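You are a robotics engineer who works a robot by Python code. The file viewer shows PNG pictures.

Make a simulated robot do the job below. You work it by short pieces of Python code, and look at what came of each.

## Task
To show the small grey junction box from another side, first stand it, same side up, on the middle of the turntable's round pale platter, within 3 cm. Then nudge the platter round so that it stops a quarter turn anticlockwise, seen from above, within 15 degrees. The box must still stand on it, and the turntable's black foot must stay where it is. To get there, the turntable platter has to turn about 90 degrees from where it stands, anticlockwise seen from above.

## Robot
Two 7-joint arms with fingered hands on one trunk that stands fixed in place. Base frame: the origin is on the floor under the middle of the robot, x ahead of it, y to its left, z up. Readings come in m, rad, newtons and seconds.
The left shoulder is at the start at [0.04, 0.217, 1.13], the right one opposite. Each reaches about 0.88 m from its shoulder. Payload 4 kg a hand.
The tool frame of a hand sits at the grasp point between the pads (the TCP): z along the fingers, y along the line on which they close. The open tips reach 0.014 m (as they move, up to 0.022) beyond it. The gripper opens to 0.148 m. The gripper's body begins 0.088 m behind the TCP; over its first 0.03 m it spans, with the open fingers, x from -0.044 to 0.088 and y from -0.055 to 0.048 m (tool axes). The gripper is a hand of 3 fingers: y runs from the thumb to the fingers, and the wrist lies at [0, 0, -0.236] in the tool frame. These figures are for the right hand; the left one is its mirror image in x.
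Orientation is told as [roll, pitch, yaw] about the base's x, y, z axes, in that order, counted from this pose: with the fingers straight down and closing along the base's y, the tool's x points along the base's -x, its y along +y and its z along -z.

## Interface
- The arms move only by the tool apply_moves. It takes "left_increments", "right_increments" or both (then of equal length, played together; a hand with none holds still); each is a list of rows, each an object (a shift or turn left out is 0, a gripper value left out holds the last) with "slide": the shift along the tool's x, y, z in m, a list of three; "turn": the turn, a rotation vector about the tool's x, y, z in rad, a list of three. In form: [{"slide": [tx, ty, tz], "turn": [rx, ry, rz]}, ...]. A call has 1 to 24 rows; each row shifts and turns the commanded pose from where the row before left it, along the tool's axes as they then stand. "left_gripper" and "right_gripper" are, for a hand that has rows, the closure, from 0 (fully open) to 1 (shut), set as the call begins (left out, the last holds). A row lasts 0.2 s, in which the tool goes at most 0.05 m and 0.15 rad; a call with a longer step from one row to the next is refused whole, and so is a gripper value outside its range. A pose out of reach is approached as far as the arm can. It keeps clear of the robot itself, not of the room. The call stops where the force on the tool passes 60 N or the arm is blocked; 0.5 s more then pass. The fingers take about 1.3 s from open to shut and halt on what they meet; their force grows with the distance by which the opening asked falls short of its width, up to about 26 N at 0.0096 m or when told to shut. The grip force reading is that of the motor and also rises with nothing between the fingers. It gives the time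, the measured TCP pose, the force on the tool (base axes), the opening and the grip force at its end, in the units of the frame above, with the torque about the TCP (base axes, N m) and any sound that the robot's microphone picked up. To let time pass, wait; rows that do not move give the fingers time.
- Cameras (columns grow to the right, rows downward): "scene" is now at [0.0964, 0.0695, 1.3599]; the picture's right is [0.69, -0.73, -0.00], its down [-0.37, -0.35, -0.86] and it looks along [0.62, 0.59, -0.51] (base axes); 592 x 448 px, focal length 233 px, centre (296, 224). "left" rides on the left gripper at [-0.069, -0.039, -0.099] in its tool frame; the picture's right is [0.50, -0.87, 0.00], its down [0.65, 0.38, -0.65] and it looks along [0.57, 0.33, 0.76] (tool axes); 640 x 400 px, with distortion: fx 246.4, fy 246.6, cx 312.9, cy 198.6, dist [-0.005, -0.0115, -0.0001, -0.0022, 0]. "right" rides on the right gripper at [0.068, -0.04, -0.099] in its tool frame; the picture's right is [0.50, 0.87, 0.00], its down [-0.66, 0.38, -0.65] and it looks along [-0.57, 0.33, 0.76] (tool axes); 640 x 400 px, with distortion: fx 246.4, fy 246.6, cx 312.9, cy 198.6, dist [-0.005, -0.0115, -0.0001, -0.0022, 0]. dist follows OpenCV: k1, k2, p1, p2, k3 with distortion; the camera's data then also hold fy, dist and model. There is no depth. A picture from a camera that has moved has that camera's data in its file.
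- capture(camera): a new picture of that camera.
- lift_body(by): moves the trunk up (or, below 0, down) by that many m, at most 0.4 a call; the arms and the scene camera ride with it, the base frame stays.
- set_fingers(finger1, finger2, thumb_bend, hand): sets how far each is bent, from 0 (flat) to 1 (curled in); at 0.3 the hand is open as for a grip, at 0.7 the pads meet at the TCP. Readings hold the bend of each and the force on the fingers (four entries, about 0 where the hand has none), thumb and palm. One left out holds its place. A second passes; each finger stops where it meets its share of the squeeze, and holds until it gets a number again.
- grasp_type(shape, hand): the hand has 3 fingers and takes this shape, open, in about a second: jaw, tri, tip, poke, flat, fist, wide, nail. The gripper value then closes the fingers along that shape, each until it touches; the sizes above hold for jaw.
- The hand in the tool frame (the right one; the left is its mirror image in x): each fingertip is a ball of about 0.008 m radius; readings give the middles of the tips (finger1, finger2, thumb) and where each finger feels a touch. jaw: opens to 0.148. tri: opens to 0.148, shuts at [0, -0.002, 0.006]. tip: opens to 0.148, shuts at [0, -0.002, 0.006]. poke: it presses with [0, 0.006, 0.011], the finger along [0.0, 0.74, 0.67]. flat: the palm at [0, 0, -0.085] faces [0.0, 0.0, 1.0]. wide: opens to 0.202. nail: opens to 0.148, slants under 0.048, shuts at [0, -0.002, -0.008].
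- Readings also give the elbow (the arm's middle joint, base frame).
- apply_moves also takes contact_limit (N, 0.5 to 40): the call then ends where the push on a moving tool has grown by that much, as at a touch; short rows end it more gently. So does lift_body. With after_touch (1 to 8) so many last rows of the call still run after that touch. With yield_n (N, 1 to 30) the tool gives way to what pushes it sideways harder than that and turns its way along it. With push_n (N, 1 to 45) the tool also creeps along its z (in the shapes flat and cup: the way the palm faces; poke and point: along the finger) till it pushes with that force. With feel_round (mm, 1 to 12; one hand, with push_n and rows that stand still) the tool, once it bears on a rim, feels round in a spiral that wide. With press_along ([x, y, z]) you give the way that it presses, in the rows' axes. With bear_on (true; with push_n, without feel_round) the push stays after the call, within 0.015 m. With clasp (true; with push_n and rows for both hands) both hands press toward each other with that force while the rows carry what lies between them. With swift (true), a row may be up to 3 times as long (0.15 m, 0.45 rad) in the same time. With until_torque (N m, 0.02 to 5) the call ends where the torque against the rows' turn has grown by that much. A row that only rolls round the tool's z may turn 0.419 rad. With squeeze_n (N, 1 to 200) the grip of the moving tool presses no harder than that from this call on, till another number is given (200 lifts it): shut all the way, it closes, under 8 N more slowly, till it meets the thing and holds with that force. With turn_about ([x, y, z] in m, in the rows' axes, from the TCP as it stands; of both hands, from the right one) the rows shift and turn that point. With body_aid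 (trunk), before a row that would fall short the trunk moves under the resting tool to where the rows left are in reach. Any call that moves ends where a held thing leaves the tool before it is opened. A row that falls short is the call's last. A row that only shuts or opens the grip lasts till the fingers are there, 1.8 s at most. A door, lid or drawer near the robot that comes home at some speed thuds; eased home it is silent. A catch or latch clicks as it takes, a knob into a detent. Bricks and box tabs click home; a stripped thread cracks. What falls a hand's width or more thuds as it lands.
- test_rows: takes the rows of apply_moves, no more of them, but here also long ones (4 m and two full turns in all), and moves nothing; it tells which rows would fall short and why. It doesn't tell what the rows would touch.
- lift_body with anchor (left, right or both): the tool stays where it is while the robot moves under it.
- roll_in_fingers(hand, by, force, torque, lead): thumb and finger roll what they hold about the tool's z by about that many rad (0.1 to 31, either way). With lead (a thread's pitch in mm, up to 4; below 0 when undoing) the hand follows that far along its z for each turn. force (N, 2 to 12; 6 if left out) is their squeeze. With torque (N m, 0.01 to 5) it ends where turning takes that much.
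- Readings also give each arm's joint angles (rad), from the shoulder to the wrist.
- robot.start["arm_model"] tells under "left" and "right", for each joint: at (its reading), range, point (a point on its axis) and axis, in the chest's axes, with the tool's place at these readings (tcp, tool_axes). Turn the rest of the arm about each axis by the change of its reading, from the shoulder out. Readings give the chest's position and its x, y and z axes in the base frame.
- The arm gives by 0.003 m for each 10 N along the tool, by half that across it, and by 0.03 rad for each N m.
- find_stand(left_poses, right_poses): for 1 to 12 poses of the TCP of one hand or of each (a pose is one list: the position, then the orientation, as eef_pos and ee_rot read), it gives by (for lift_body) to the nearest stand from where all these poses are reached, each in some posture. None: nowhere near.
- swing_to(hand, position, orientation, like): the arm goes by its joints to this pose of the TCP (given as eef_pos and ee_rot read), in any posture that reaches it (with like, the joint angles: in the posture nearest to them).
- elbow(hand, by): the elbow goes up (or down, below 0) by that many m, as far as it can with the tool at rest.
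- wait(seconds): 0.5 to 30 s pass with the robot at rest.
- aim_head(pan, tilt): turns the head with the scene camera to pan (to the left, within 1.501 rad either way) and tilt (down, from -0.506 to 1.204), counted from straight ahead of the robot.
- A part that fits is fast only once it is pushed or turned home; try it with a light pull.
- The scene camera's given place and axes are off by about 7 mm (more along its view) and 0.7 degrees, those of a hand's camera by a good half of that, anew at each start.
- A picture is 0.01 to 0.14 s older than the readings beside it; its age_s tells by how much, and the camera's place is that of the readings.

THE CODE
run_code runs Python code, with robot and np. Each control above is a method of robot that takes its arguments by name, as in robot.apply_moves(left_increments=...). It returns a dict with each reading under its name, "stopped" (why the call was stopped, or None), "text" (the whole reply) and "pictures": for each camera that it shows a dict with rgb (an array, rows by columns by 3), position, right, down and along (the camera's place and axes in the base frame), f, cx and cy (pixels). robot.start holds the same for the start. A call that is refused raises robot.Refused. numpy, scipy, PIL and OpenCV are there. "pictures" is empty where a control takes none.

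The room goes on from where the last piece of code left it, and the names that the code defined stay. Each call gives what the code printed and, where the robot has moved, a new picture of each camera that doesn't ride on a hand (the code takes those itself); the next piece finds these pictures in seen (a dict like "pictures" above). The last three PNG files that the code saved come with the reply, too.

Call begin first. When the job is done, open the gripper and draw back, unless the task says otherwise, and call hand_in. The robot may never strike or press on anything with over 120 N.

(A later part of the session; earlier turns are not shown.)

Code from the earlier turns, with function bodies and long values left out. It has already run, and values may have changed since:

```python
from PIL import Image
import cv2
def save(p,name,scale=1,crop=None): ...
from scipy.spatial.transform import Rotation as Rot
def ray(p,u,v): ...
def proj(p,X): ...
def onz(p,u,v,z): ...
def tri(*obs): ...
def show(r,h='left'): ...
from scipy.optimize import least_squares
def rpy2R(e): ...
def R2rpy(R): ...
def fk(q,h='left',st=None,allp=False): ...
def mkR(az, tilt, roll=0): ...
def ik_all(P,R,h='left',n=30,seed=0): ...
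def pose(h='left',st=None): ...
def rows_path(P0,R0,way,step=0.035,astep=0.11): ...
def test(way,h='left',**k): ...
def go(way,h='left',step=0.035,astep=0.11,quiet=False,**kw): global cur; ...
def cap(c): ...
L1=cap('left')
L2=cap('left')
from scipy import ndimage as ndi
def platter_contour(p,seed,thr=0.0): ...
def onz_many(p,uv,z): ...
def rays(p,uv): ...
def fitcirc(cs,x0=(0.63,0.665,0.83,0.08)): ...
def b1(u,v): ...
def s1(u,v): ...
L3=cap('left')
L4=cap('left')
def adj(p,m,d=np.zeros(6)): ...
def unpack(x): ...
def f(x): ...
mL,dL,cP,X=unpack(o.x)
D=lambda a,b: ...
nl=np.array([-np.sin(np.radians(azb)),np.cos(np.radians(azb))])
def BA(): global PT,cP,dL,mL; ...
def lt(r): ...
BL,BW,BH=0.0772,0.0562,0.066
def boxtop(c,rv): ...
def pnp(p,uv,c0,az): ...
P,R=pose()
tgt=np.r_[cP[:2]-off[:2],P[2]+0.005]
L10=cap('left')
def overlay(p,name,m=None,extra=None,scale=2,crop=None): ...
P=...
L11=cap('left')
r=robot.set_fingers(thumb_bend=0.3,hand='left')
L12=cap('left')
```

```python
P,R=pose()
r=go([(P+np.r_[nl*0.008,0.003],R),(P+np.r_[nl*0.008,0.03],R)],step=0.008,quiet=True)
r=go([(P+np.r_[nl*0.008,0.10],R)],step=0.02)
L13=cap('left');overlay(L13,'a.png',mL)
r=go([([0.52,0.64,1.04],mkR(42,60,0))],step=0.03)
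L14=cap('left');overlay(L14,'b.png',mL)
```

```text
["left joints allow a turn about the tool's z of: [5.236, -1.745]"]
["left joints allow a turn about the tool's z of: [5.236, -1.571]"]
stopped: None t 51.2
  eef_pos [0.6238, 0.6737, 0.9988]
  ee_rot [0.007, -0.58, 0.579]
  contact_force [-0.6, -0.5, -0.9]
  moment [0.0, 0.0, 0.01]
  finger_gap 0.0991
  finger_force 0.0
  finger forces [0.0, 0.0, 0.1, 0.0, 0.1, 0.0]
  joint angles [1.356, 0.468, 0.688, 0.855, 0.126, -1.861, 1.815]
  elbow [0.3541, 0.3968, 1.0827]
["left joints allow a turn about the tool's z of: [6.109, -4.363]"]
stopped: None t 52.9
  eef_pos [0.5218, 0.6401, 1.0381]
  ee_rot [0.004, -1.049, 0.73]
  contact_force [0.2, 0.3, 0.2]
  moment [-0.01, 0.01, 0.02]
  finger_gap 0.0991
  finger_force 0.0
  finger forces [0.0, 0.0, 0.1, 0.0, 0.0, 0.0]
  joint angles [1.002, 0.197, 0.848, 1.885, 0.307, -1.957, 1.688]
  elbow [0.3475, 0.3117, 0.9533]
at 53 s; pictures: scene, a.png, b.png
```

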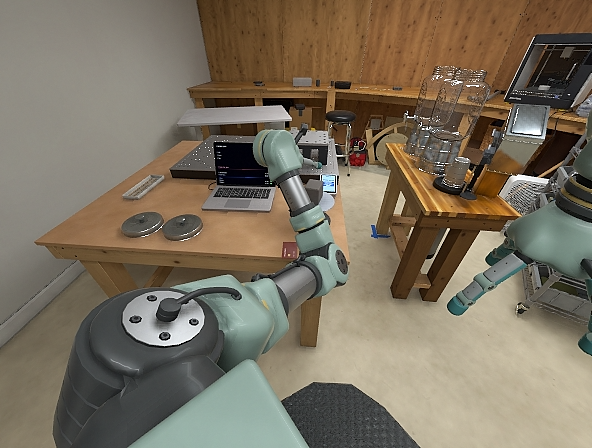

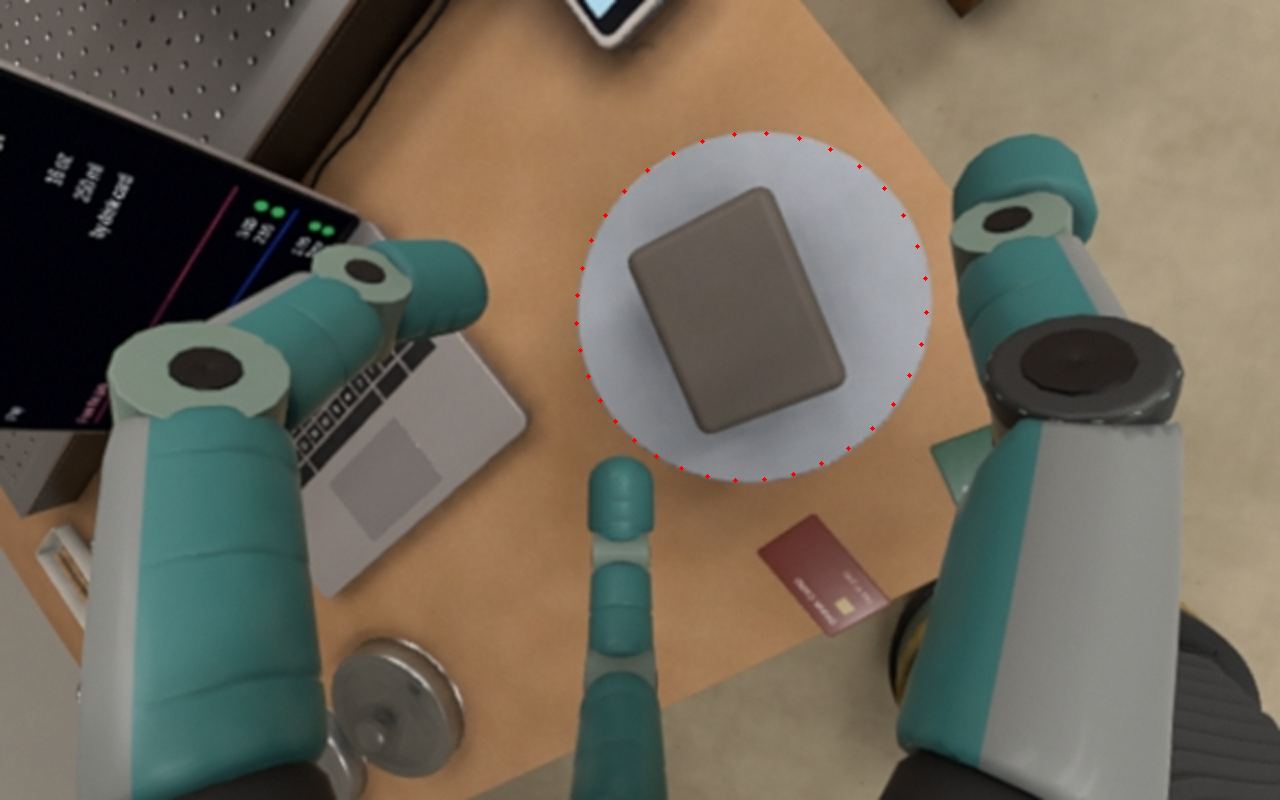

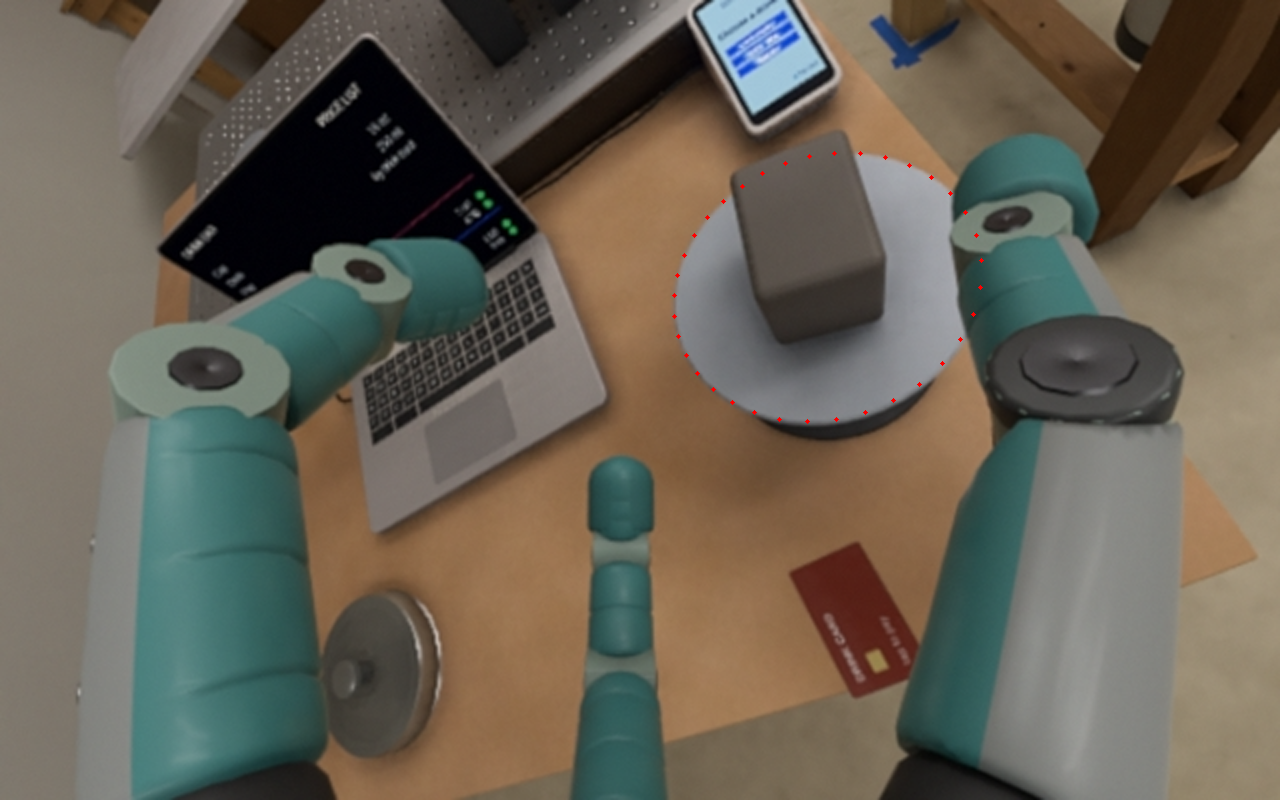

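```python
print(pnp(L13,[(624,258),(767,181),(851,381),(704,438)],[.638,.656,.92],33))
print(pnp(L12,[(454,225),(714,70),(890,488),(609,574)],[.638,.656,.92],33))
def topdown(p,z=None,c=None,half=0.1,n=400,m=None):
    v=adj(p,mL if m is None else m);z=cP[2] if z is None else z;c=cP[:2] if c is None else c
    g=np.linspace(-half,half,n);X,Y=np.meshgrid(c[0]+g,c[1]-g)
    uv=proj(v,np.stack([X.ravel(),Y.ravel(),np.full(n*n,z)],1)).reshape(n,n,2).astype(np.float32)
    return cv2.remap(np.asarray(p['rgb']).astype(np.uint8),uv[...,0],uv[...,1],cv2.INTER_CUBIC)
def enh(t):
    g=t.astype(np.float32).mean(2);n=len(g);yy,xx=np.mgrid[:n,:n]
    m=((t[...,2].astype(int)>t[...,0].astype(int)+2)&(t[...,2]>110)&(np.hypot(xx-n/2,yy-n/2)<n*0.42));m=ndi.binary_erosion(m,iterations=4).astype(np.float32)
    lo=ndi.gaussian_filter(g*m,18)/(ndi.gaussian_filter(m,18)+1e-6);hi=ndi.gaussian_filter(g*m,3)/(ndi.gaussian_filter(m,3)+1e-6)
    return (hi-lo)*m,m
T=[topdown(p) for p in (L2,L3,L13)]
Image.fromarray(np.r_[np.concatenate(T,1),np.concatenate([np.repeat(np.clip(128+enh(t)[0]*45,0,255).astype(np.uint8)[...,None],3,2) for t in T],1)]).save('a.png')
r=robot.grasp_type(shape='poke',hand='left');cur=r
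r=robot.wait(seconds=1);cur=r;lt(r)
save(cap('left'),'l.png',2)
```

```text
(array([0.6419, 0.6522, 0.9246]), array([ 2.2614, -0.794 , 32.9261]), np.float64(1.156243536165448))
(array([0.6426, 0.6535, 0.9215]), array([ 2.3981,  1.4115, 32.53  ]), np.float64(0.7860509394093214))
clock: 55.5
left_eef_pos: [0.5218, 0.6398, 1.0383]
left_ee_rot: [0.008, -1.052, 0.728]
left_contact_force: [0.1, -0.5, 0.1]
left_mean force: [0.07, -0.09, -0.27]
left_moment: [-0.03, -0.02, 0.02]
left_finger_gap: 0.0
left_finger_force: 0.1
left_shape: poke
left_bend: [0.78, 0.78, 0.9]
left_finger forces: [0.0, 0.0, 0.1, 0.0, 0.0, 0.1]
left_fingertips: [[-0.0158, 0.0099, -0.0333], [0.0161, 0.0089, -0.0317], [-0.0003, -0.0004, 0.0067]]
left_joint angles: [0.998, 0.197, 0.848, 1.888, 0.309, -1.953, 1.686]
left_elbow: [0.3469, 0.3099, 0.9549]
at 55 s; pictures: scene, a.png, l.png
```

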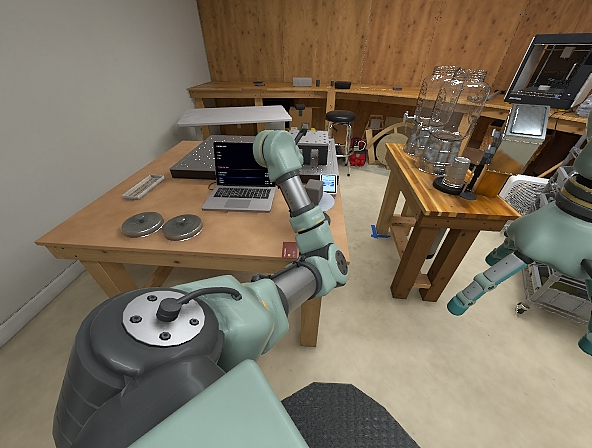

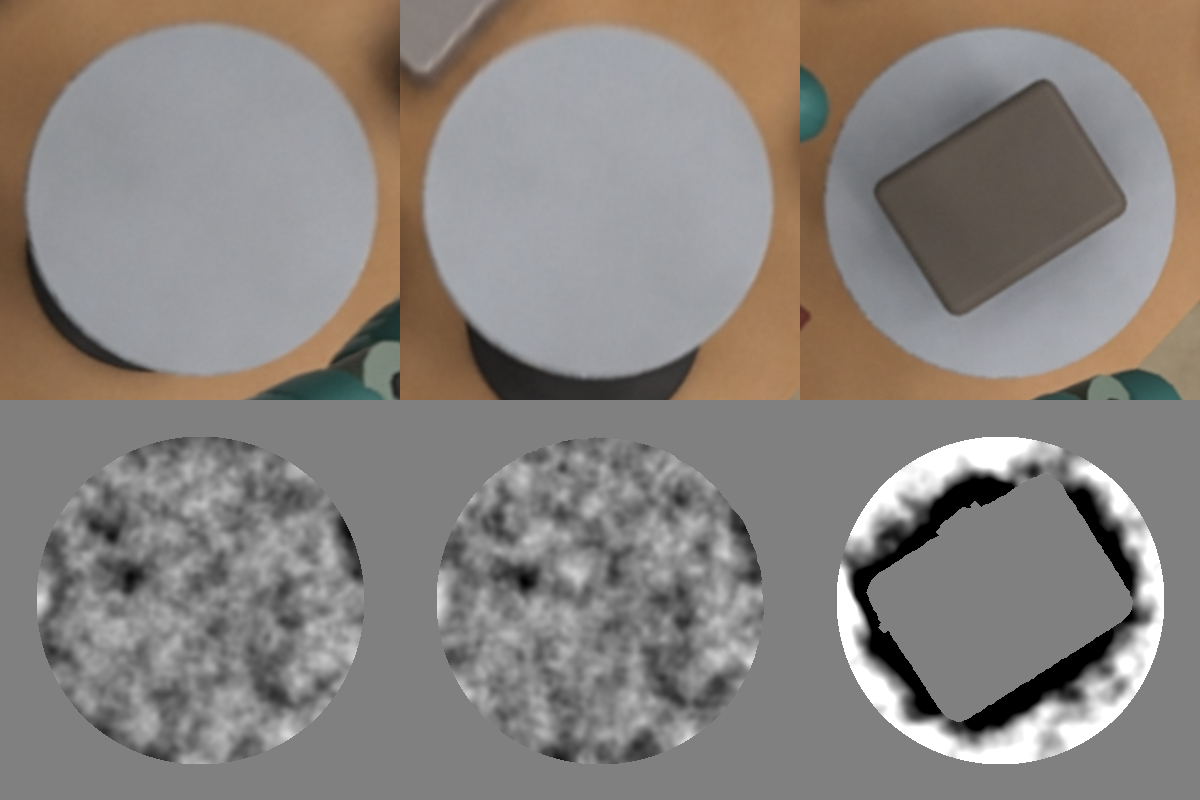

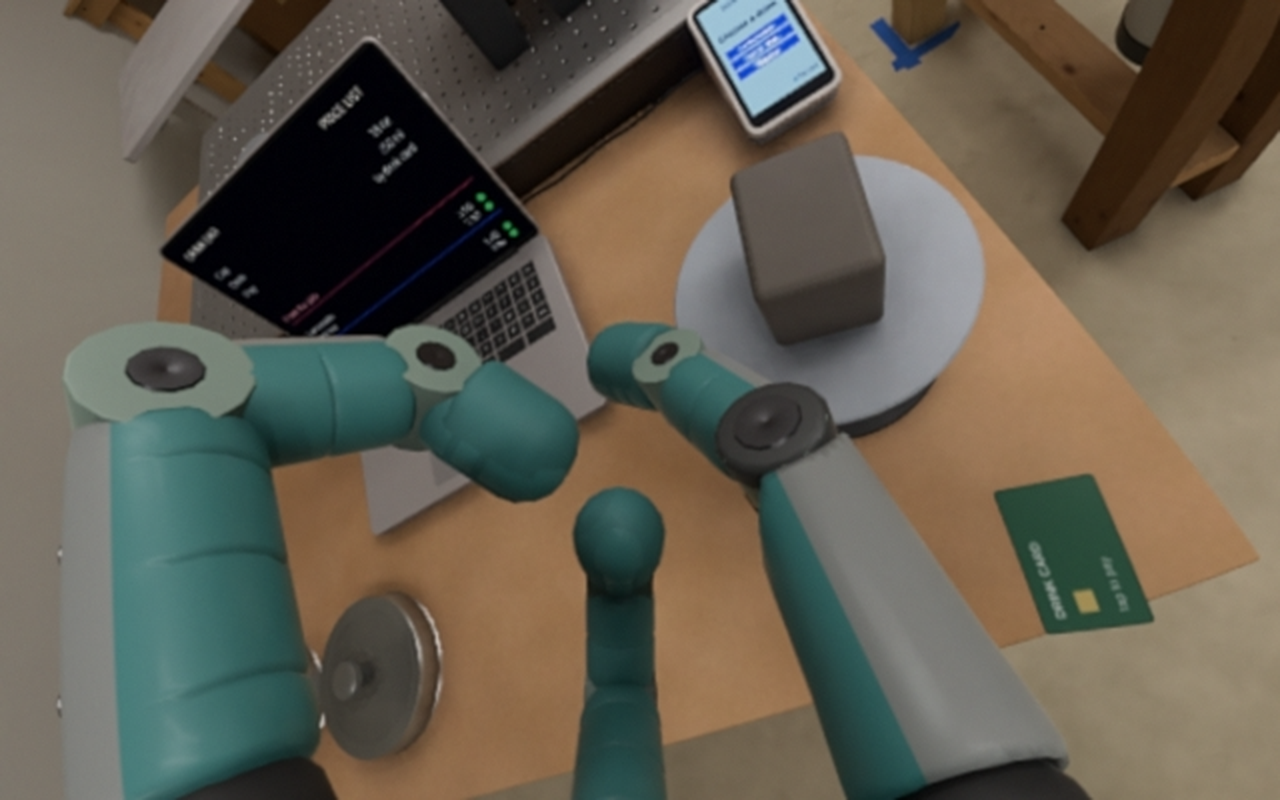

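```python
LP=cap('left');P,R=pose();v=adj(LP,mL)
def inplane(u,vv,d,offs):
    o,dd=ray(v,u/2-.5,vv/2-.5);o=R.T@(o-P);dd=R.T@dd
    n=np.array([-d[1],d[0],0]);n=n*np.sign(n@o)
    X=o+dd*(offs-n@o)/(n@dd);return np.array([X[:2]@d,X[2]])
d1=np.array([-.866,.5]);d2=np.array([.866,.5]);dt=np.array([0,-1.])
fk1=inplane(165,368,d1,.009);fm1=inplane(435,355,d1,.007);tk=inplane(767,427,dt,.009);tm=inplane(664,353,dt,.007)
print(fk1,fm1,tk,tm)
def chain(d,pts,rad):
    out=[]
    for (a,b),ra in zip(zip(pts[:-1],pts[1:]),rad):
        for t in np.linspace(0,1,6):
            q=np.array(a)*(1-t)+np.array(b)*t;out.append([*(d*q[0]),q[1],ra])
    return out
HF=np.array(sum([chain(d,[(0.045,-0.11),fk1,fm1,(0.018,-0.033)],[.013,.011,.009]) for d in (d1,d2)],[])+[[-0.069,-0.039,-0.11,0.03],[0,0,-0.125,0.05]])
HT=np.array(chain(dt,[(0.04,-0.11),tk,tm,(0,0.0067)],[.013,.011,.008]))
tip=np.array([0,0,0.0067])
C=cP[:2].copy();ZP=0.854;RP=0.0878
b0=np.array([0.642,0.653]);h0=32.7
def rot2(a): a=np.radians(a);return np.array([[np.cos(a),-np.sin(a)],[np.sin(a),np.cos(a)]])
def tcp_at(phi,rr,Rr,dz=0): return np.r_[C+rr*rot2(phi)[:,0],ZP+0.008+dz]-Rr@tip
def clear(P,Rr,turn):
    def db(S):
        X=P+S[:,:3]@Rr.T;c=C+rot2(turn)@(b0-C);q=np.c_[(X[:,:2]-c)@rot2(h0+turn),X[:,2]-ZP-BH/2]
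        return (np.linalg.norm(np.maximum(np.abs(q)-[BL/2,BW/2,BH/2],0),axis=1)-S[:,3]).min()
    def dp(S):
        X=P+S[:,:3]@Rr.T;a=np.maximum(np.linalg.norm(X[:,:2]-C,axis=1)-RP,0);b=np.maximum(np.abs(X[:,2]-ZP+.004)-.004,0)
        return (np.hypot(a,b)-S[:,3]).min()
    return db(HF),db(HT),dp(HF),dp(HT[:12])
for tilt in (35,45):
 for roll in (0,-30,-50,-70):
  for phi0 in (160,175):
    cl=np.array([clear(tcp_at(phi0+t,.074,mkR(15+t*.45,tilt,roll)),mkR(15+t*.45,tilt,roll),t) for t in range(0,91,15)]).min(0)
    print(tilt,roll,phi0,cl*1000)
```

```text
[ 0.0666 -0.0484] [ 0.04   -0.0249] [ 0.0328 -0.0413] [ 0.0163 -0.0078]
35 0 160 [22.8468 19.2795 22.4679  8.8368]
35 0 175 [ 9.2348 22.4076 17.098   8.8368]
35 -30 160 [39.5955 15.1754 22.3967 13.5052]
35 -30 175 [25.9834 17.3474 23.9181 13.5052]
35 -50 160 [51.1015 13.9496 17.3053 15.9893]
35 -50 175 [37.6955 14.1245 22.6031 15.9893]
35 -70 160 [46.6182 15.679  12.8563 17.6106]
35 -70 175 [45.1511 13.1938 18.8482 17.6106]
45 0 160 [30.3209 20.9571 20.2805  7.2177]
45 0 175 [16.7641 22.4076 14.3698  7.2177]
45 -30 160 [45.5556 17.3481 20.3761 12.973 ]
45 -30 175 [31.9435 20.1886 21.9737 12.973 ]
45 -50 160 [54.2026 17.5893 14.7652 16.0353]
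45 -50 175 [42.3057 17.4129 20.4943 16.0353]
45 -70 160 [50.1367 20.24    9.1488 18.0341]
45 -70 175 [50.0658 16.6122 14.7411 18.0341]
at 55 s; pictures: none, as the robot has not moved
```

```python
PH0=168;RR=0.074
def Rt(t): return mkR(15+t*.45,42,-35)
print(np.array([clear(tcp_at(PH0+t,RR,Rt(t)),Rt(t),t) for t in range(0,106,15)])*1000)
pre=tcp_at(PH0,RR,Rt(0),0.025)
way=[(pre+[-0.02,0,0.07],Rt(0)),(pre,Rt(0))]
test(way+[(tcp_at(PH0+t,RR,Rt(t)),Rt(t)) for t in range(0,101,20)],step=0.049,astep=0.149)
```

```text
[[49.8914 16.5272 22.1065 13.9861]
 [49.9834 18.48   24.0974 13.9861]
 [49.7729 20.4334 25.3724 13.9861]
 [49.1469 22.3504 25.9395 13.9861]
 [47.371  24.2004 26.0091 13.9861]
 [43.8141 24.4672 25.5797 13.9861]
 [39.7177 24.4672 24.6601 13.9861]
 [35.1664 24.4672 23.1729 13.9861]]
17 every row is in reach
left fingertips at the last pose, as now bent (base frame): [[0.61, 0.572, 0.897], [0.617, 0.546, 0.879], [0.635, 0.581, 0.863]]
at 55 s; pictures: scene
```

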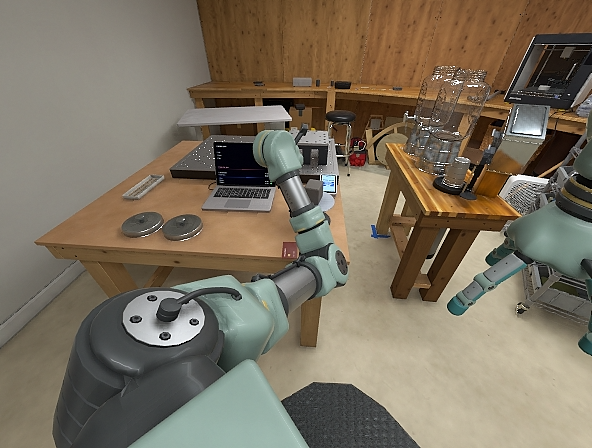

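```python
r=go(way[:1],step=0.025,quiet=True)
r=go(way[1:],step=0.012,contact_limit=3)
L15=cap('left');overlay(L15,'l.png',mL,extra=np.array([np.r_[C+RR*rot2(PH0)[:,0],ZP]]))
```

```text
["left joints allow a turn about the tool's z of: [5.585, -2.269]"]
["left joints allow a turn about the tool's z of: [5.585, -2.443]"]
stopped: None t 60.9
  eef_pos [0.5625, 0.6713, 0.8915]
  ee_rot [-0.478, -0.574, 1.019]
  contact_force [0.0, -0.2, -0.1]
  moment [0.0, -0.01, -0.02]
  finger_gap 0.0
  finger_force 0.0
  finger forces [0.0, 0.0, 0.1, 0.1, 0.0, 0.0]
  joint angles [1.086, 0.363, 1.145, 1.285, 0.38, -1.946, 1.805]
  elbow [0.3391, 0.3748, 0.9858]
at 61 s; pictures: scene, l.png
```

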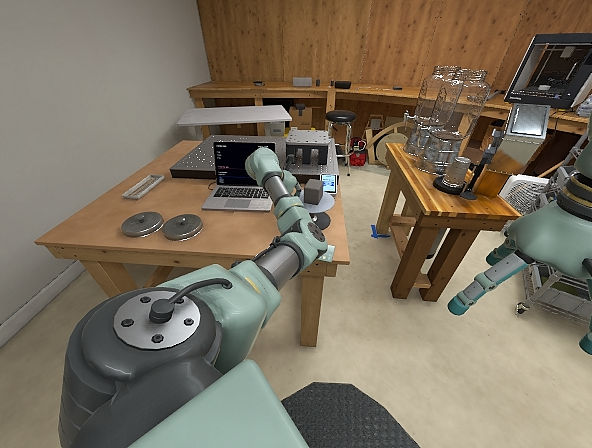

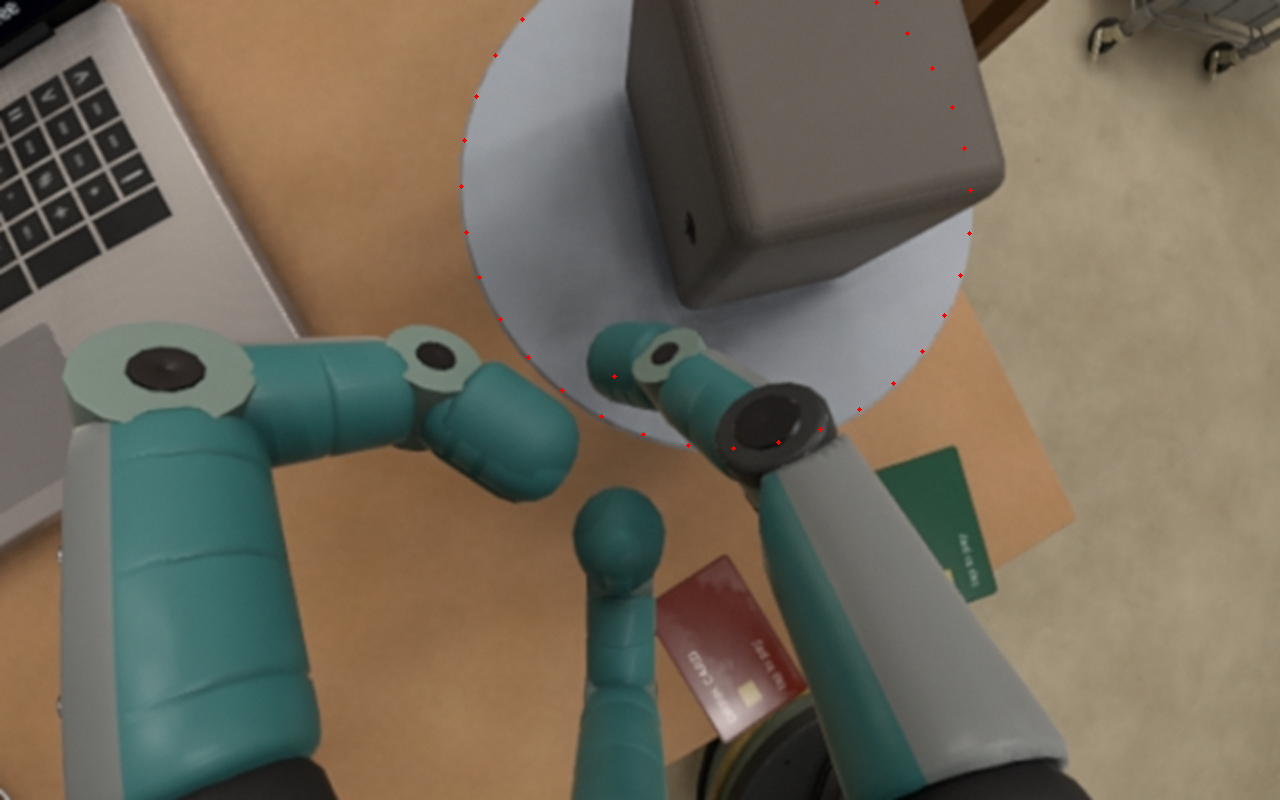

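```python
def footfit(obs,z=0.757):
    X=np.array([onz(adj(p,mL),u/2-.5,v/2-.5,z)[:2] for p,pts in obs for u,v in pts])
    o=least_squares(lambda x:np.linalg.norm(X-x[:2],axis=1)-x[2],[.64,.656,.07]);return o.x,np.abs(o.fun).max()
print(footfit([(L3,[(626,403),(680,420),(740,399),(774,353),(781,318),(770,280)]),(L1,[(697,200),(730,233),(775,243),(830,228),(875,185),(891,140)]),(L4,[(748,268),(785,310),(845,326),(910,310),(955,272)])]))
P,R=pose()
r=go([(tcp_at(PH0,RR,Rt(0),0.008),Rt(0))],step=0.006,contact_limit=2,quiet=True)
print(r['stopped'],r['left_eef_pos'])
if not r['stopped']:
    P,R=pose()
    r=robot.apply_moves(left_increments=[{'slide':list(R.T@np.array([0,0,-0.001]))}]*15,contact_limit=1.5);cur=r
    print(r['stopped'])
r=robot.wait(seconds=1);cur=r;lt(r)
P,R=pose();print('tip',P+R@np.array(r['left_fingertips'][2]))
L16=cap('left');overlay(L16,'l.png',mL)
```

```text
(array([0.638 , 0.6561, 0.0801]), np.float64(0.001830305804514279))
["left joints allow a turn about the tool's z of: [5.585, -2.443]"]
None [0.5609, 0.671, 0.8745]
stopped in row 12 (left hand): the force on the tool changed by as much as was asked; the commanded pose now lies on the row's line, as far along as the tool got
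clock: 66.1
left_eef_pos: [0.5612, 0.6707, 0.8665]
left_ee_rot: [-0.483, -0.584, 1.019]
left_contact_force: [0.3, -0.2, 0.5]
left_mean force: [-0.52, -0.1, 1.27]
left_moment: [-0.04, -0.03, 0.0]
left_finger_gap: 0.0
left_finger_force: 0.1
left_shape: poke
left_bend: [0.78, 0.78, 0.9]
left_finger forces: [0.0, 0.0, 0.0, 0.1, 1.2, 0.0]
left_fingertips: [[-0.0158, 0.0099, -0.0333], [0.0161, 0.0089, -0.0317], [-0.0003, -0.0004, 0.0067]]
left_touch: [-, -, [0.005, 0.0015, 0.0157]]
left_joint angles: [1.03, 0.353, 1.159, 1.278, 0.394, -1.883, 1.772]
left_elbow: [0.3317, 0.3671, 0.9691]
tip [0.5659 0.6718 0.8619]
at 66 s; pictures: scene, l.png
```

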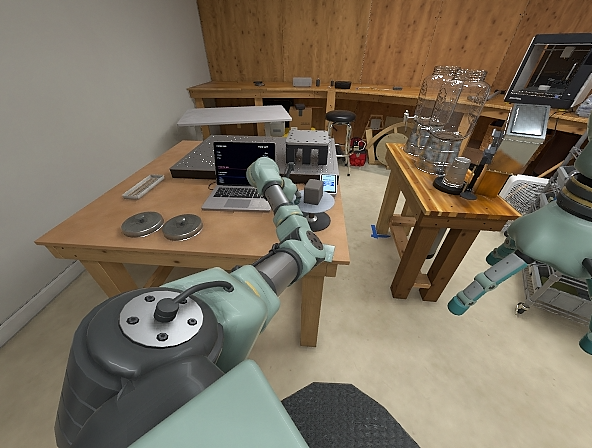

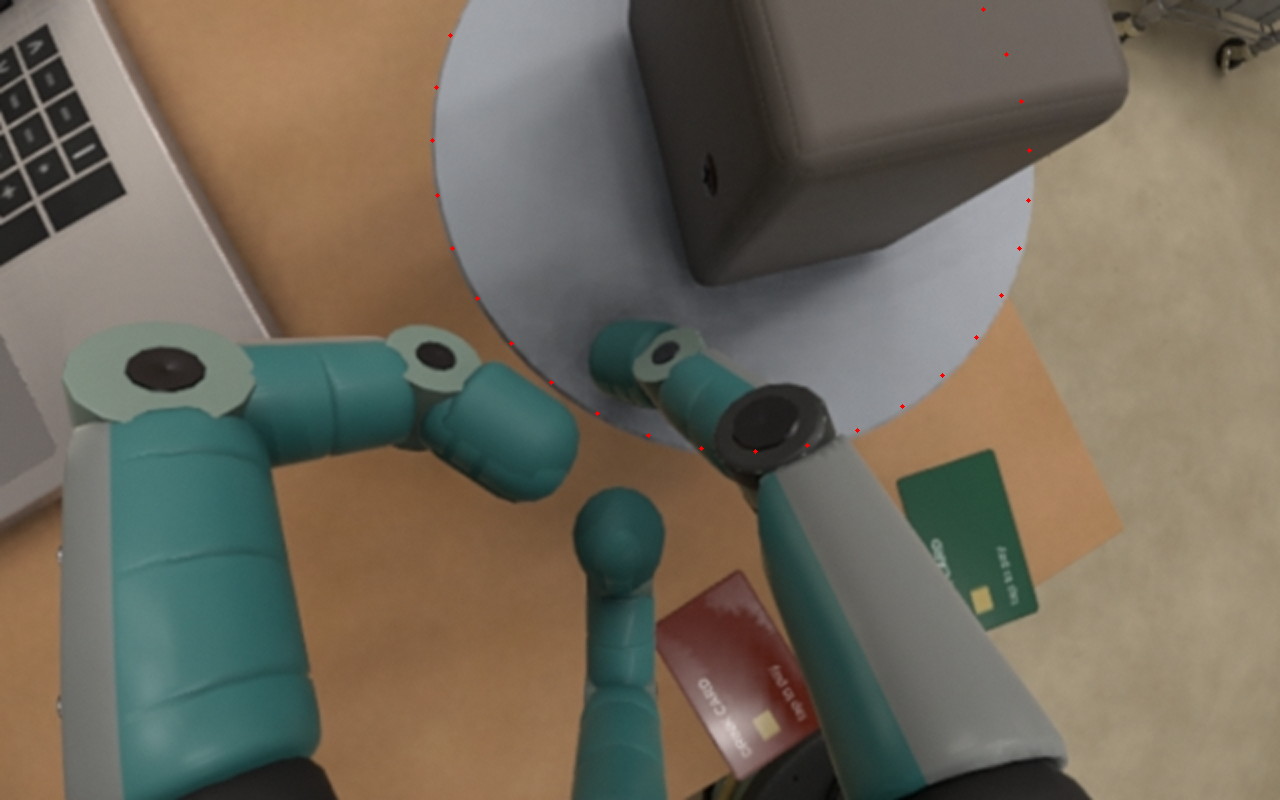

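```python
def tipw(st=None):
    st=st or cur;P,R=pose('left',st);return P+R@tip
def arc(deg,per=2.0,push=2.5):
    global cur
    P,R=pose();T0=P+R@tip;n=int(np.ceil(abs(deg)/per));way=[]
    for k in range(1,n+1):
        t=deg*k/n;Rk=Rot.from_euler('z',t*.45,degrees=True).as_matrix()@R
        way.append((np.r_[C+rot2(t)@(T0[:2]-C),T0[2]]-Rk@tip,Rk))
    rows=rows_path(P,R,way)+[{'slide':[0,0,0]}]*2
    r=robot.apply_moves(left_increments=rows,push_n=push,press_along=[float(x) for x in R.T@np.array([0,0,-1.])]);cur=r
    lt(r);T=tipw();d=T[:2]-C;print('tip',T,'r',np.linalg.norm(d),'phi',np.degrees(np.arctan2(d[1],d[0]))%360)
def boxover(p,name,turn):
    c=C+rot2(turn)@(b0-C)
    ex=np.r_[boxtop(np.r_[c,ZP+BH],[0,0,np.radians(h0+turn)]),boxtop(np.r_[c,ZP],[0,0,np.radians(h0+turn)])]
    overlay(p,name,mL,extra=ex)
arc(20)
L17=cap('left');boxover(L17,'l.png',20)
```

```text
clock: 69.0
left_eef_pos: [0.5601, 0.6436, 0.8654]
left_ee_rot: [-0.477, -0.589, 1.176]
left_contact_force: [1.3, 1.1, 2.2]
left_mean force: [0.05, -0.2, 2.28]
left_moment: [0.0, 0.02, -0.02]
left_finger_gap: 0.0
left_finger_force: 0.1
left_shape: poke
left_bend: [0.78, 0.78, 0.87]
left_finger forces: [0.0, 0.1, 0.0, 0.0, 2.6, 0.0]
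left_fingertips: [[-0.0158, 0.0099, -0.0333], [0.0161, 0.0089, -0.0317], [-0.0007, -0.001, 0.0061]]
left_touch: [-, -, [0.0045, 0.001, 0.0146]]
left_joint angles: [1.004, 0.216, 1.134, 1.454, 0.276, -1.829, 1.888]
left_elbow: [0.3432, 0.3216, 0.9505]
left joints allow a turn about the tool's z of: [5.934, -2.793]
tip [0.5642 0.6455 0.8605] r 0.07508222153796122 phi 188.40255128822017
at 69 s; pictures: scene, l.png
```

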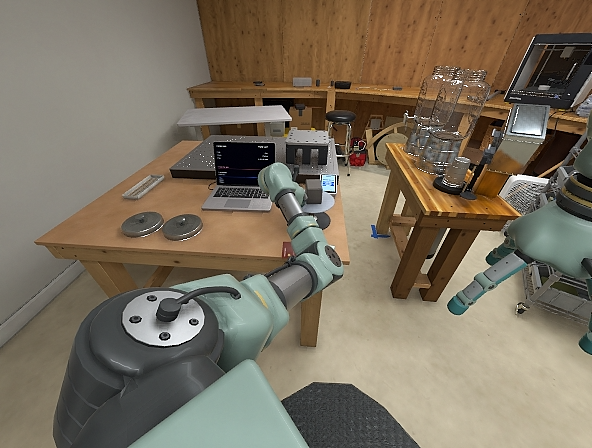

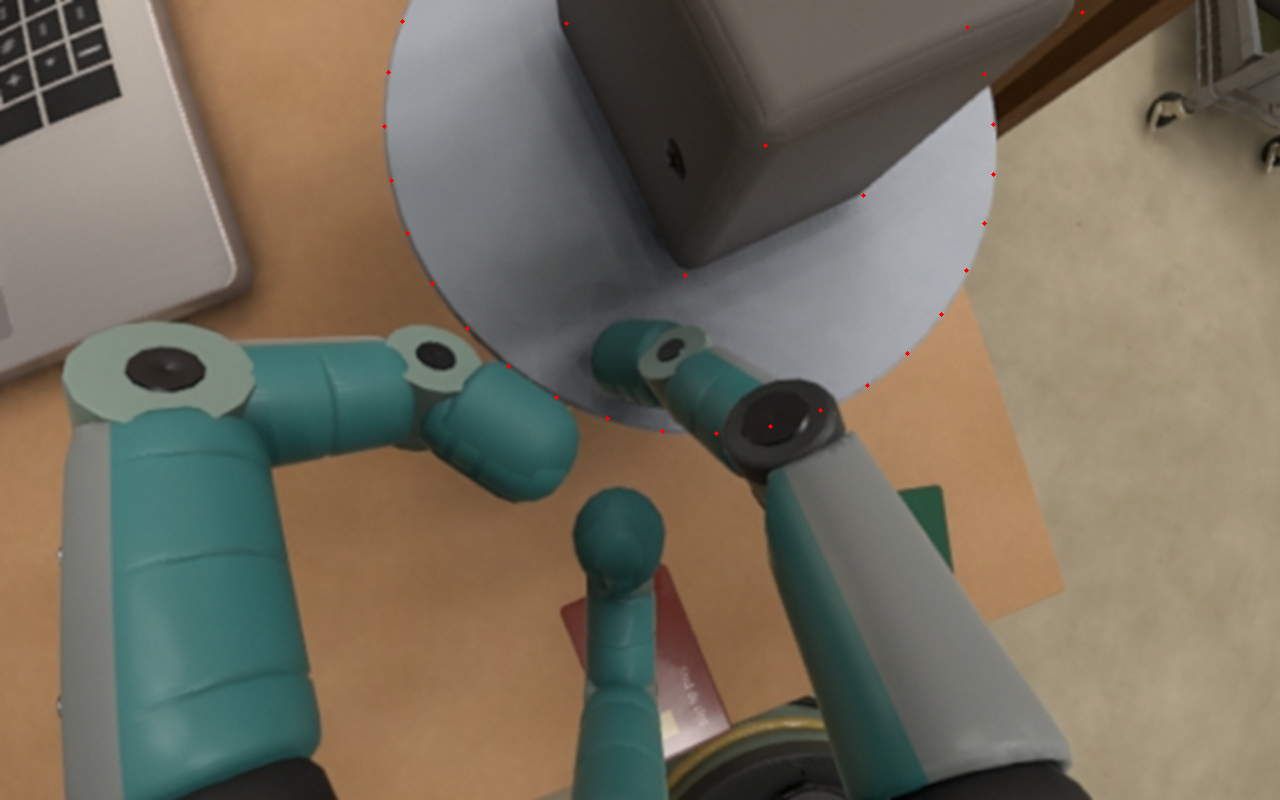

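```python
arc(35)
L18=cap('left');boxover(L18,'l.png',55)
```

```text
clock: 73.3
left_eef_pos: [0.5807, 0.6024, 0.8669]
left_ee_rot: [-0.478, -0.588, 1.453]
left_contact_force: [-0.5, -0.9, 3.5]
left_mean force: [-0.28, 0.12, 2.58]
left_moment: [0.01, 0.0, 0.01]
left_finger_gap: 0.0
left_finger_force: 0.0
left_shape: poke
left_bend: [0.78, 0.78, 0.91]
left_finger forces: [0.0, 0.0, 0.1, 0.0, 3.1, 0.0]
left_fingertips: [[-0.0158, 0.0099, -0.0333], [0.0161, 0.0089, -0.0317], [-0.0003, 0.0006, 0.0051]]
left_touch: [-, -, [0.0039, 0.0017, 0.0148]]
left_joint angles: [0.991, 0.045, 1.037, 1.534, -0.033, -1.634, 2.155]
left_elbow: [0.3534, 0.2591, 0.9417]
left joints allow a turn about the tool's z of: [6.283, -2.793]
tip [0.5841 0.6053 0.862 ] r 0.07460949209303547 phi 223.25490269775733
at 73 s; pictures: scene, l.png
```

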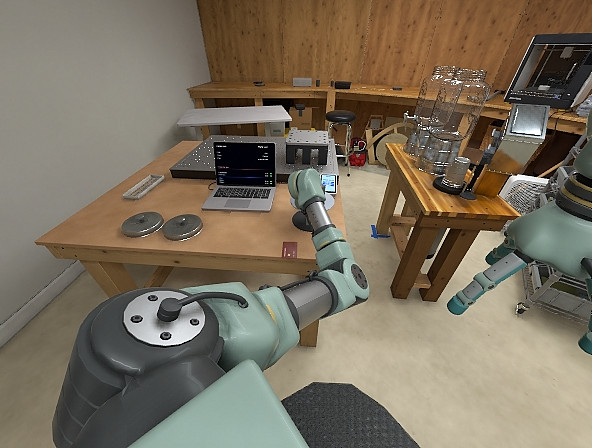

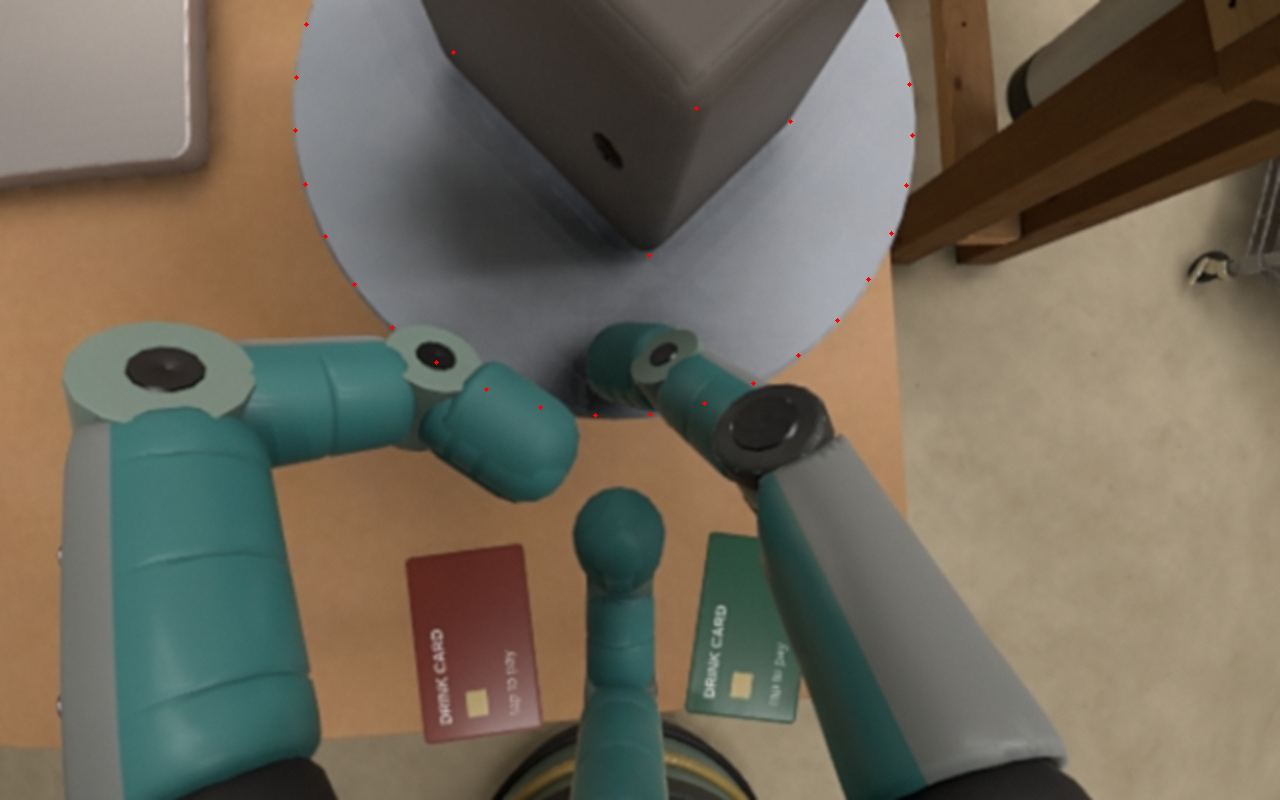

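```python
arc(34.6)
r=robot.wait(seconds=1.5);cur=r;print(r['left_mean force'],r['left_finger forces'])
L19=cap('left');boxover(L19,'l.png',90)
```

```text
clock: 77.5
left_eef_pos: [0.6216, 0.5783, 0.867]
left_ee_rot: [-0.478, -0.584, 1.722]
left_contact_force: [0.5, 0.6, 4.1]
left_mean force: [-0.04, -0.06, 2.43]
left_moment: [0.02, 0.03, 0.0]
left_finger_gap: 0.0
left_finger_force: 0.1
left_shape: poke
left_bend: [0.78, 0.78, 0.89]
left_finger forces: [0.1, 0.0, 0.1, 0.1, 2.7, 0.1]
left_fingertips: [[-0.0158, 0.0099, -0.0333], [0.0161, 0.0089, -0.0317], [0.0002, -0.0004, 0.0059]]
left_touch: [-, -, [0.0049, 0.0007, 0.015]]
left_joint angles: [1.045, -0.014, 0.946, 1.337, -0.419, -1.436, 2.552]
left_elbow: [0.365, 0.2364, 0.9604]
left joints allow a turn about the tool's z of: [6.283, -1.047]
tip [0.6242 0.582  0.862 ] r 0.07580148262871235 phi 259.0992303126419
[-0.16, 0.11, 2.56] [0.1, 0.0, 0.0, 0.0, 2.4, 0.0]
at 79 s; pictures: scene, l.png
```

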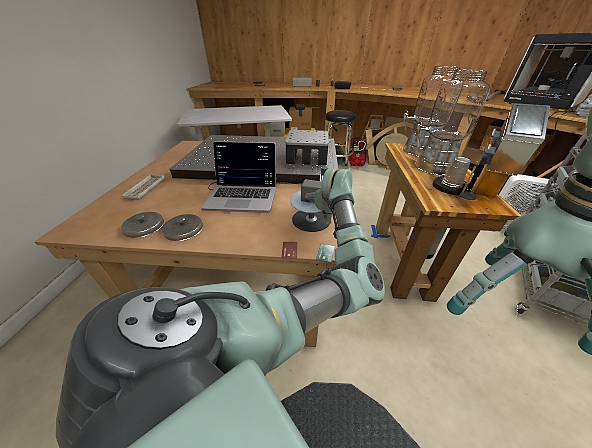

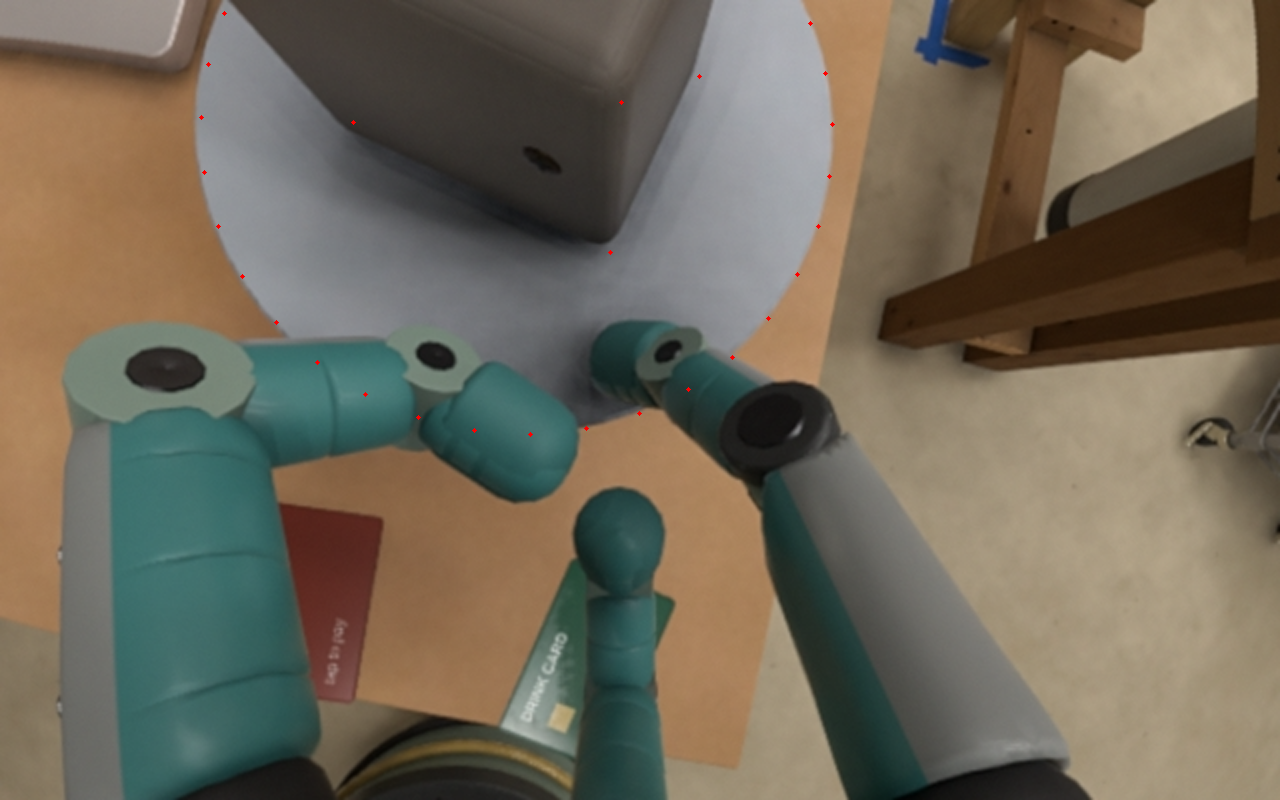

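```python
P,R=pose()
r=go([(P+[0,0,0.005],R)],step=0.0005,quiet=True)
r=go([(P+[0,0,0.02],R)],step=0.004,quiet=True)
A=cap('left');r=robot.wait(seconds=4);cur=r;B=cap('left');print(r['left_finger forces'],r['left_mean force'])
boxover(A,'a.png',90);boxover(B,'b.png',90)
```

```text
["left joints allow a turn about the tool's z of: [6.283, -1.047]"]
["left joints allow a turn about the tool's z of: [6.283, -1.047]"]
[0.0, 0.1, 0.0, 0.0, 0.0, 0.1] [-0.11, 0.05, -0.02]
at 87 s; pictures: scene, a.png, b.png
```

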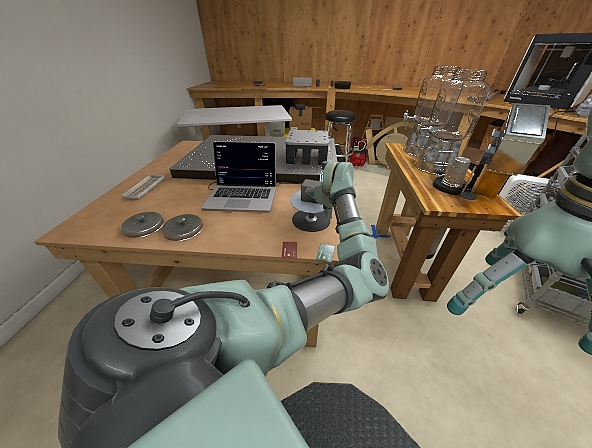

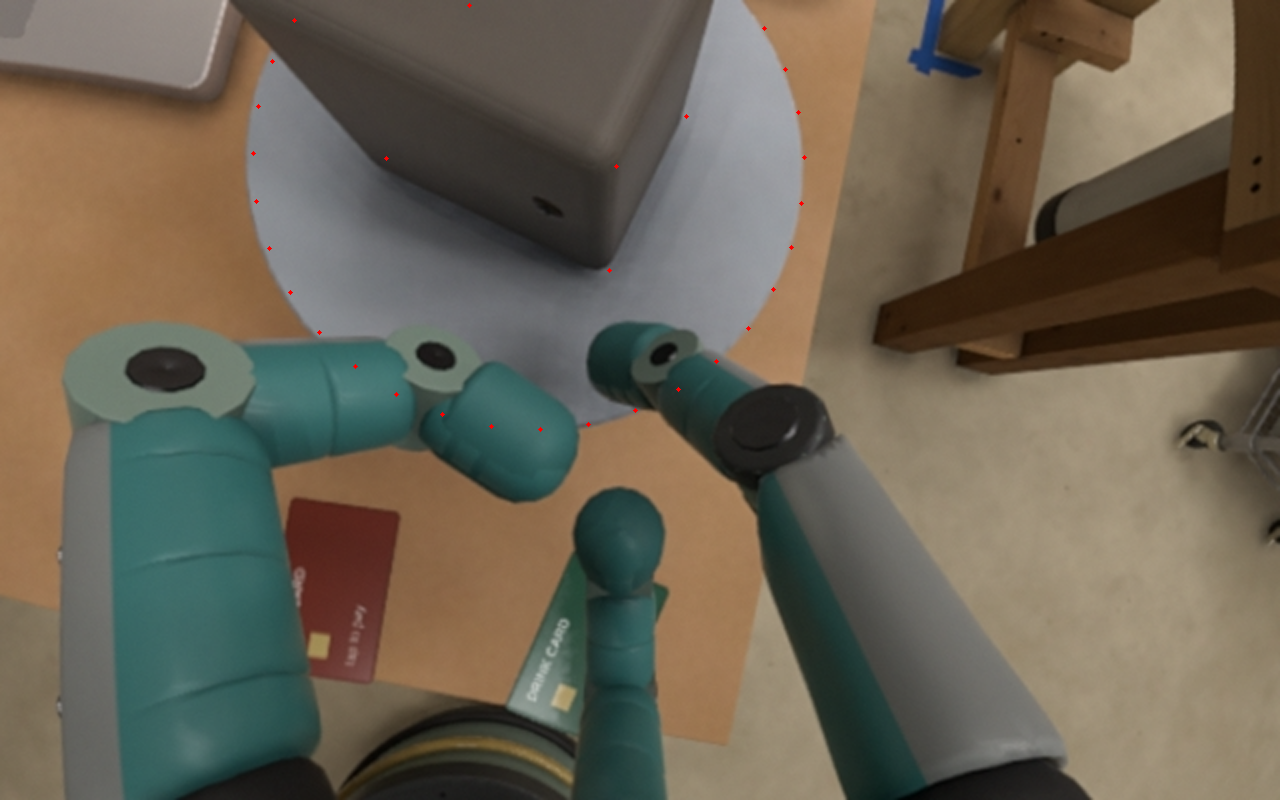

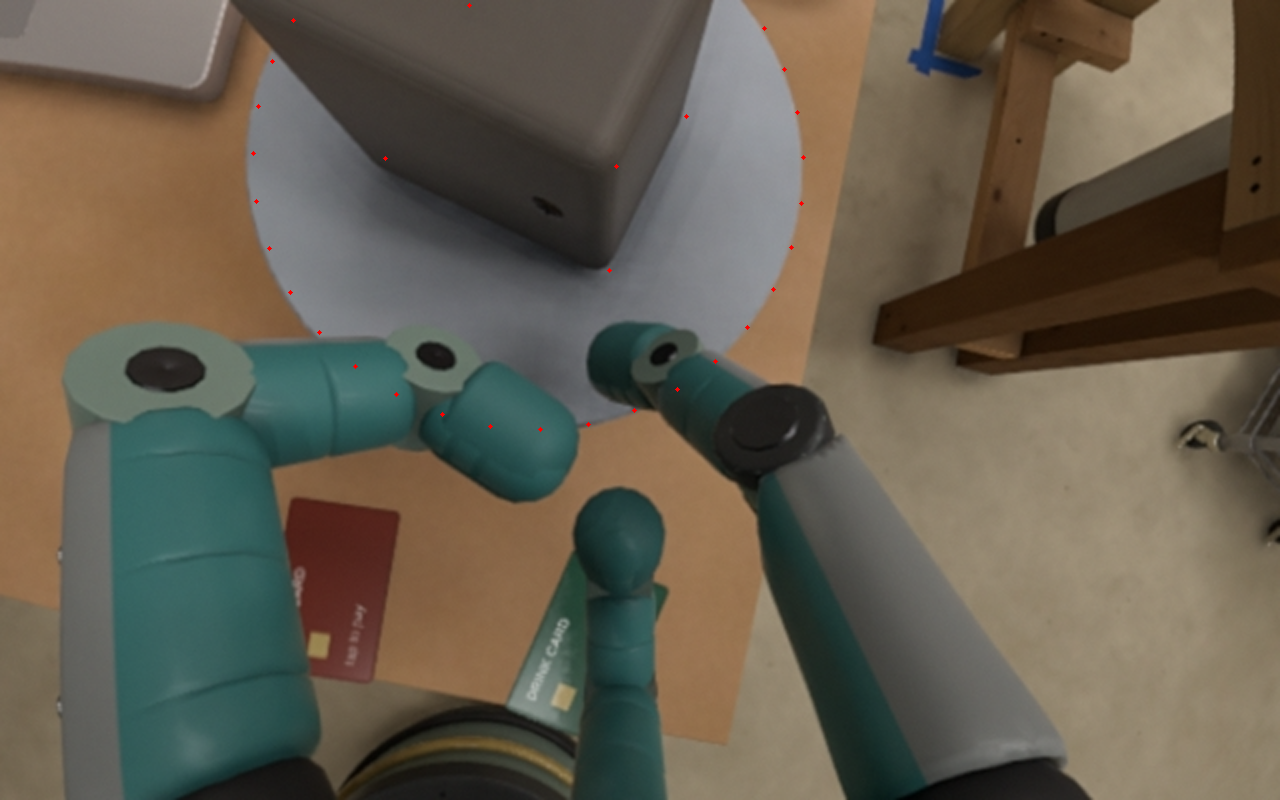

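```python
P,R=pose()
r=go([(P+[-0.01,-0.03,0.06],R),(np.array([0.57,0.56,1.04]),mkR(50,50,-15))],step=0.02,quiet=True)
r=robot.grasp_type(shape='jaw',hand='left');cur=r
r=go([(np.array([0.6238,0.6737,1.05]),mkR(33.3,36,0))],step=0.025,left_gripper=0.0)
L20=cap('left');save(L20,'a.png',2)
r=go([([0.42,0.58,1.06],mkR(45,50,0))],step=0.03)
L21=cap('left');save(L21,'b.png',2)
```

```text
["left joints allow a turn about the tool's z of: [6.283, -4.538]"]
["left joints allow a turn about the tool's z of: [5.236, -1.571]"]
stopped: None t 93.0
  eef_pos [0.6229, 0.6719, 1.0487]
  ee_rot [-0.003, -0.625, 0.584]
  contact_force [-0.4, 0.1, -0.1]
  moment [0.03, 0.04, 0.01]
  finger_gap 0.1478
  finger_force 0.1
  finger forces [0.1, 0.1, 0.0, 0.1, 0.0, 0.0]
  joint angles [1.497, 0.405, 0.848, 0.885, -0.099, -1.838, 1.696]
  elbow [0.3686, 0.3794, 1.1259]
["left joints allow a turn about the tool's z of: [5.061, -5.061]"]
stopped: None t 95.2
  eef_pos [0.4199, 0.5807, 1.0588]
  ee_rot [-0.003, -0.878, 0.787]
  contact_force [-0.4, -0.3, 0.8]
  moment [0.02, 0.05, -0.01]
  finger_gap 0.1478
  finger_force 0.0
  finger forces [0.0, 0.0, 0.0, 0.0, 0.0, 0.0]
  joint angles [1.332, 0.014, 1.026, 2.213, 0.045, -2.306, 1.396]
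  elbow [0.3991, 0.2488, 1.0587]
at 95 s; pictures: scene, a.png, b.png
```

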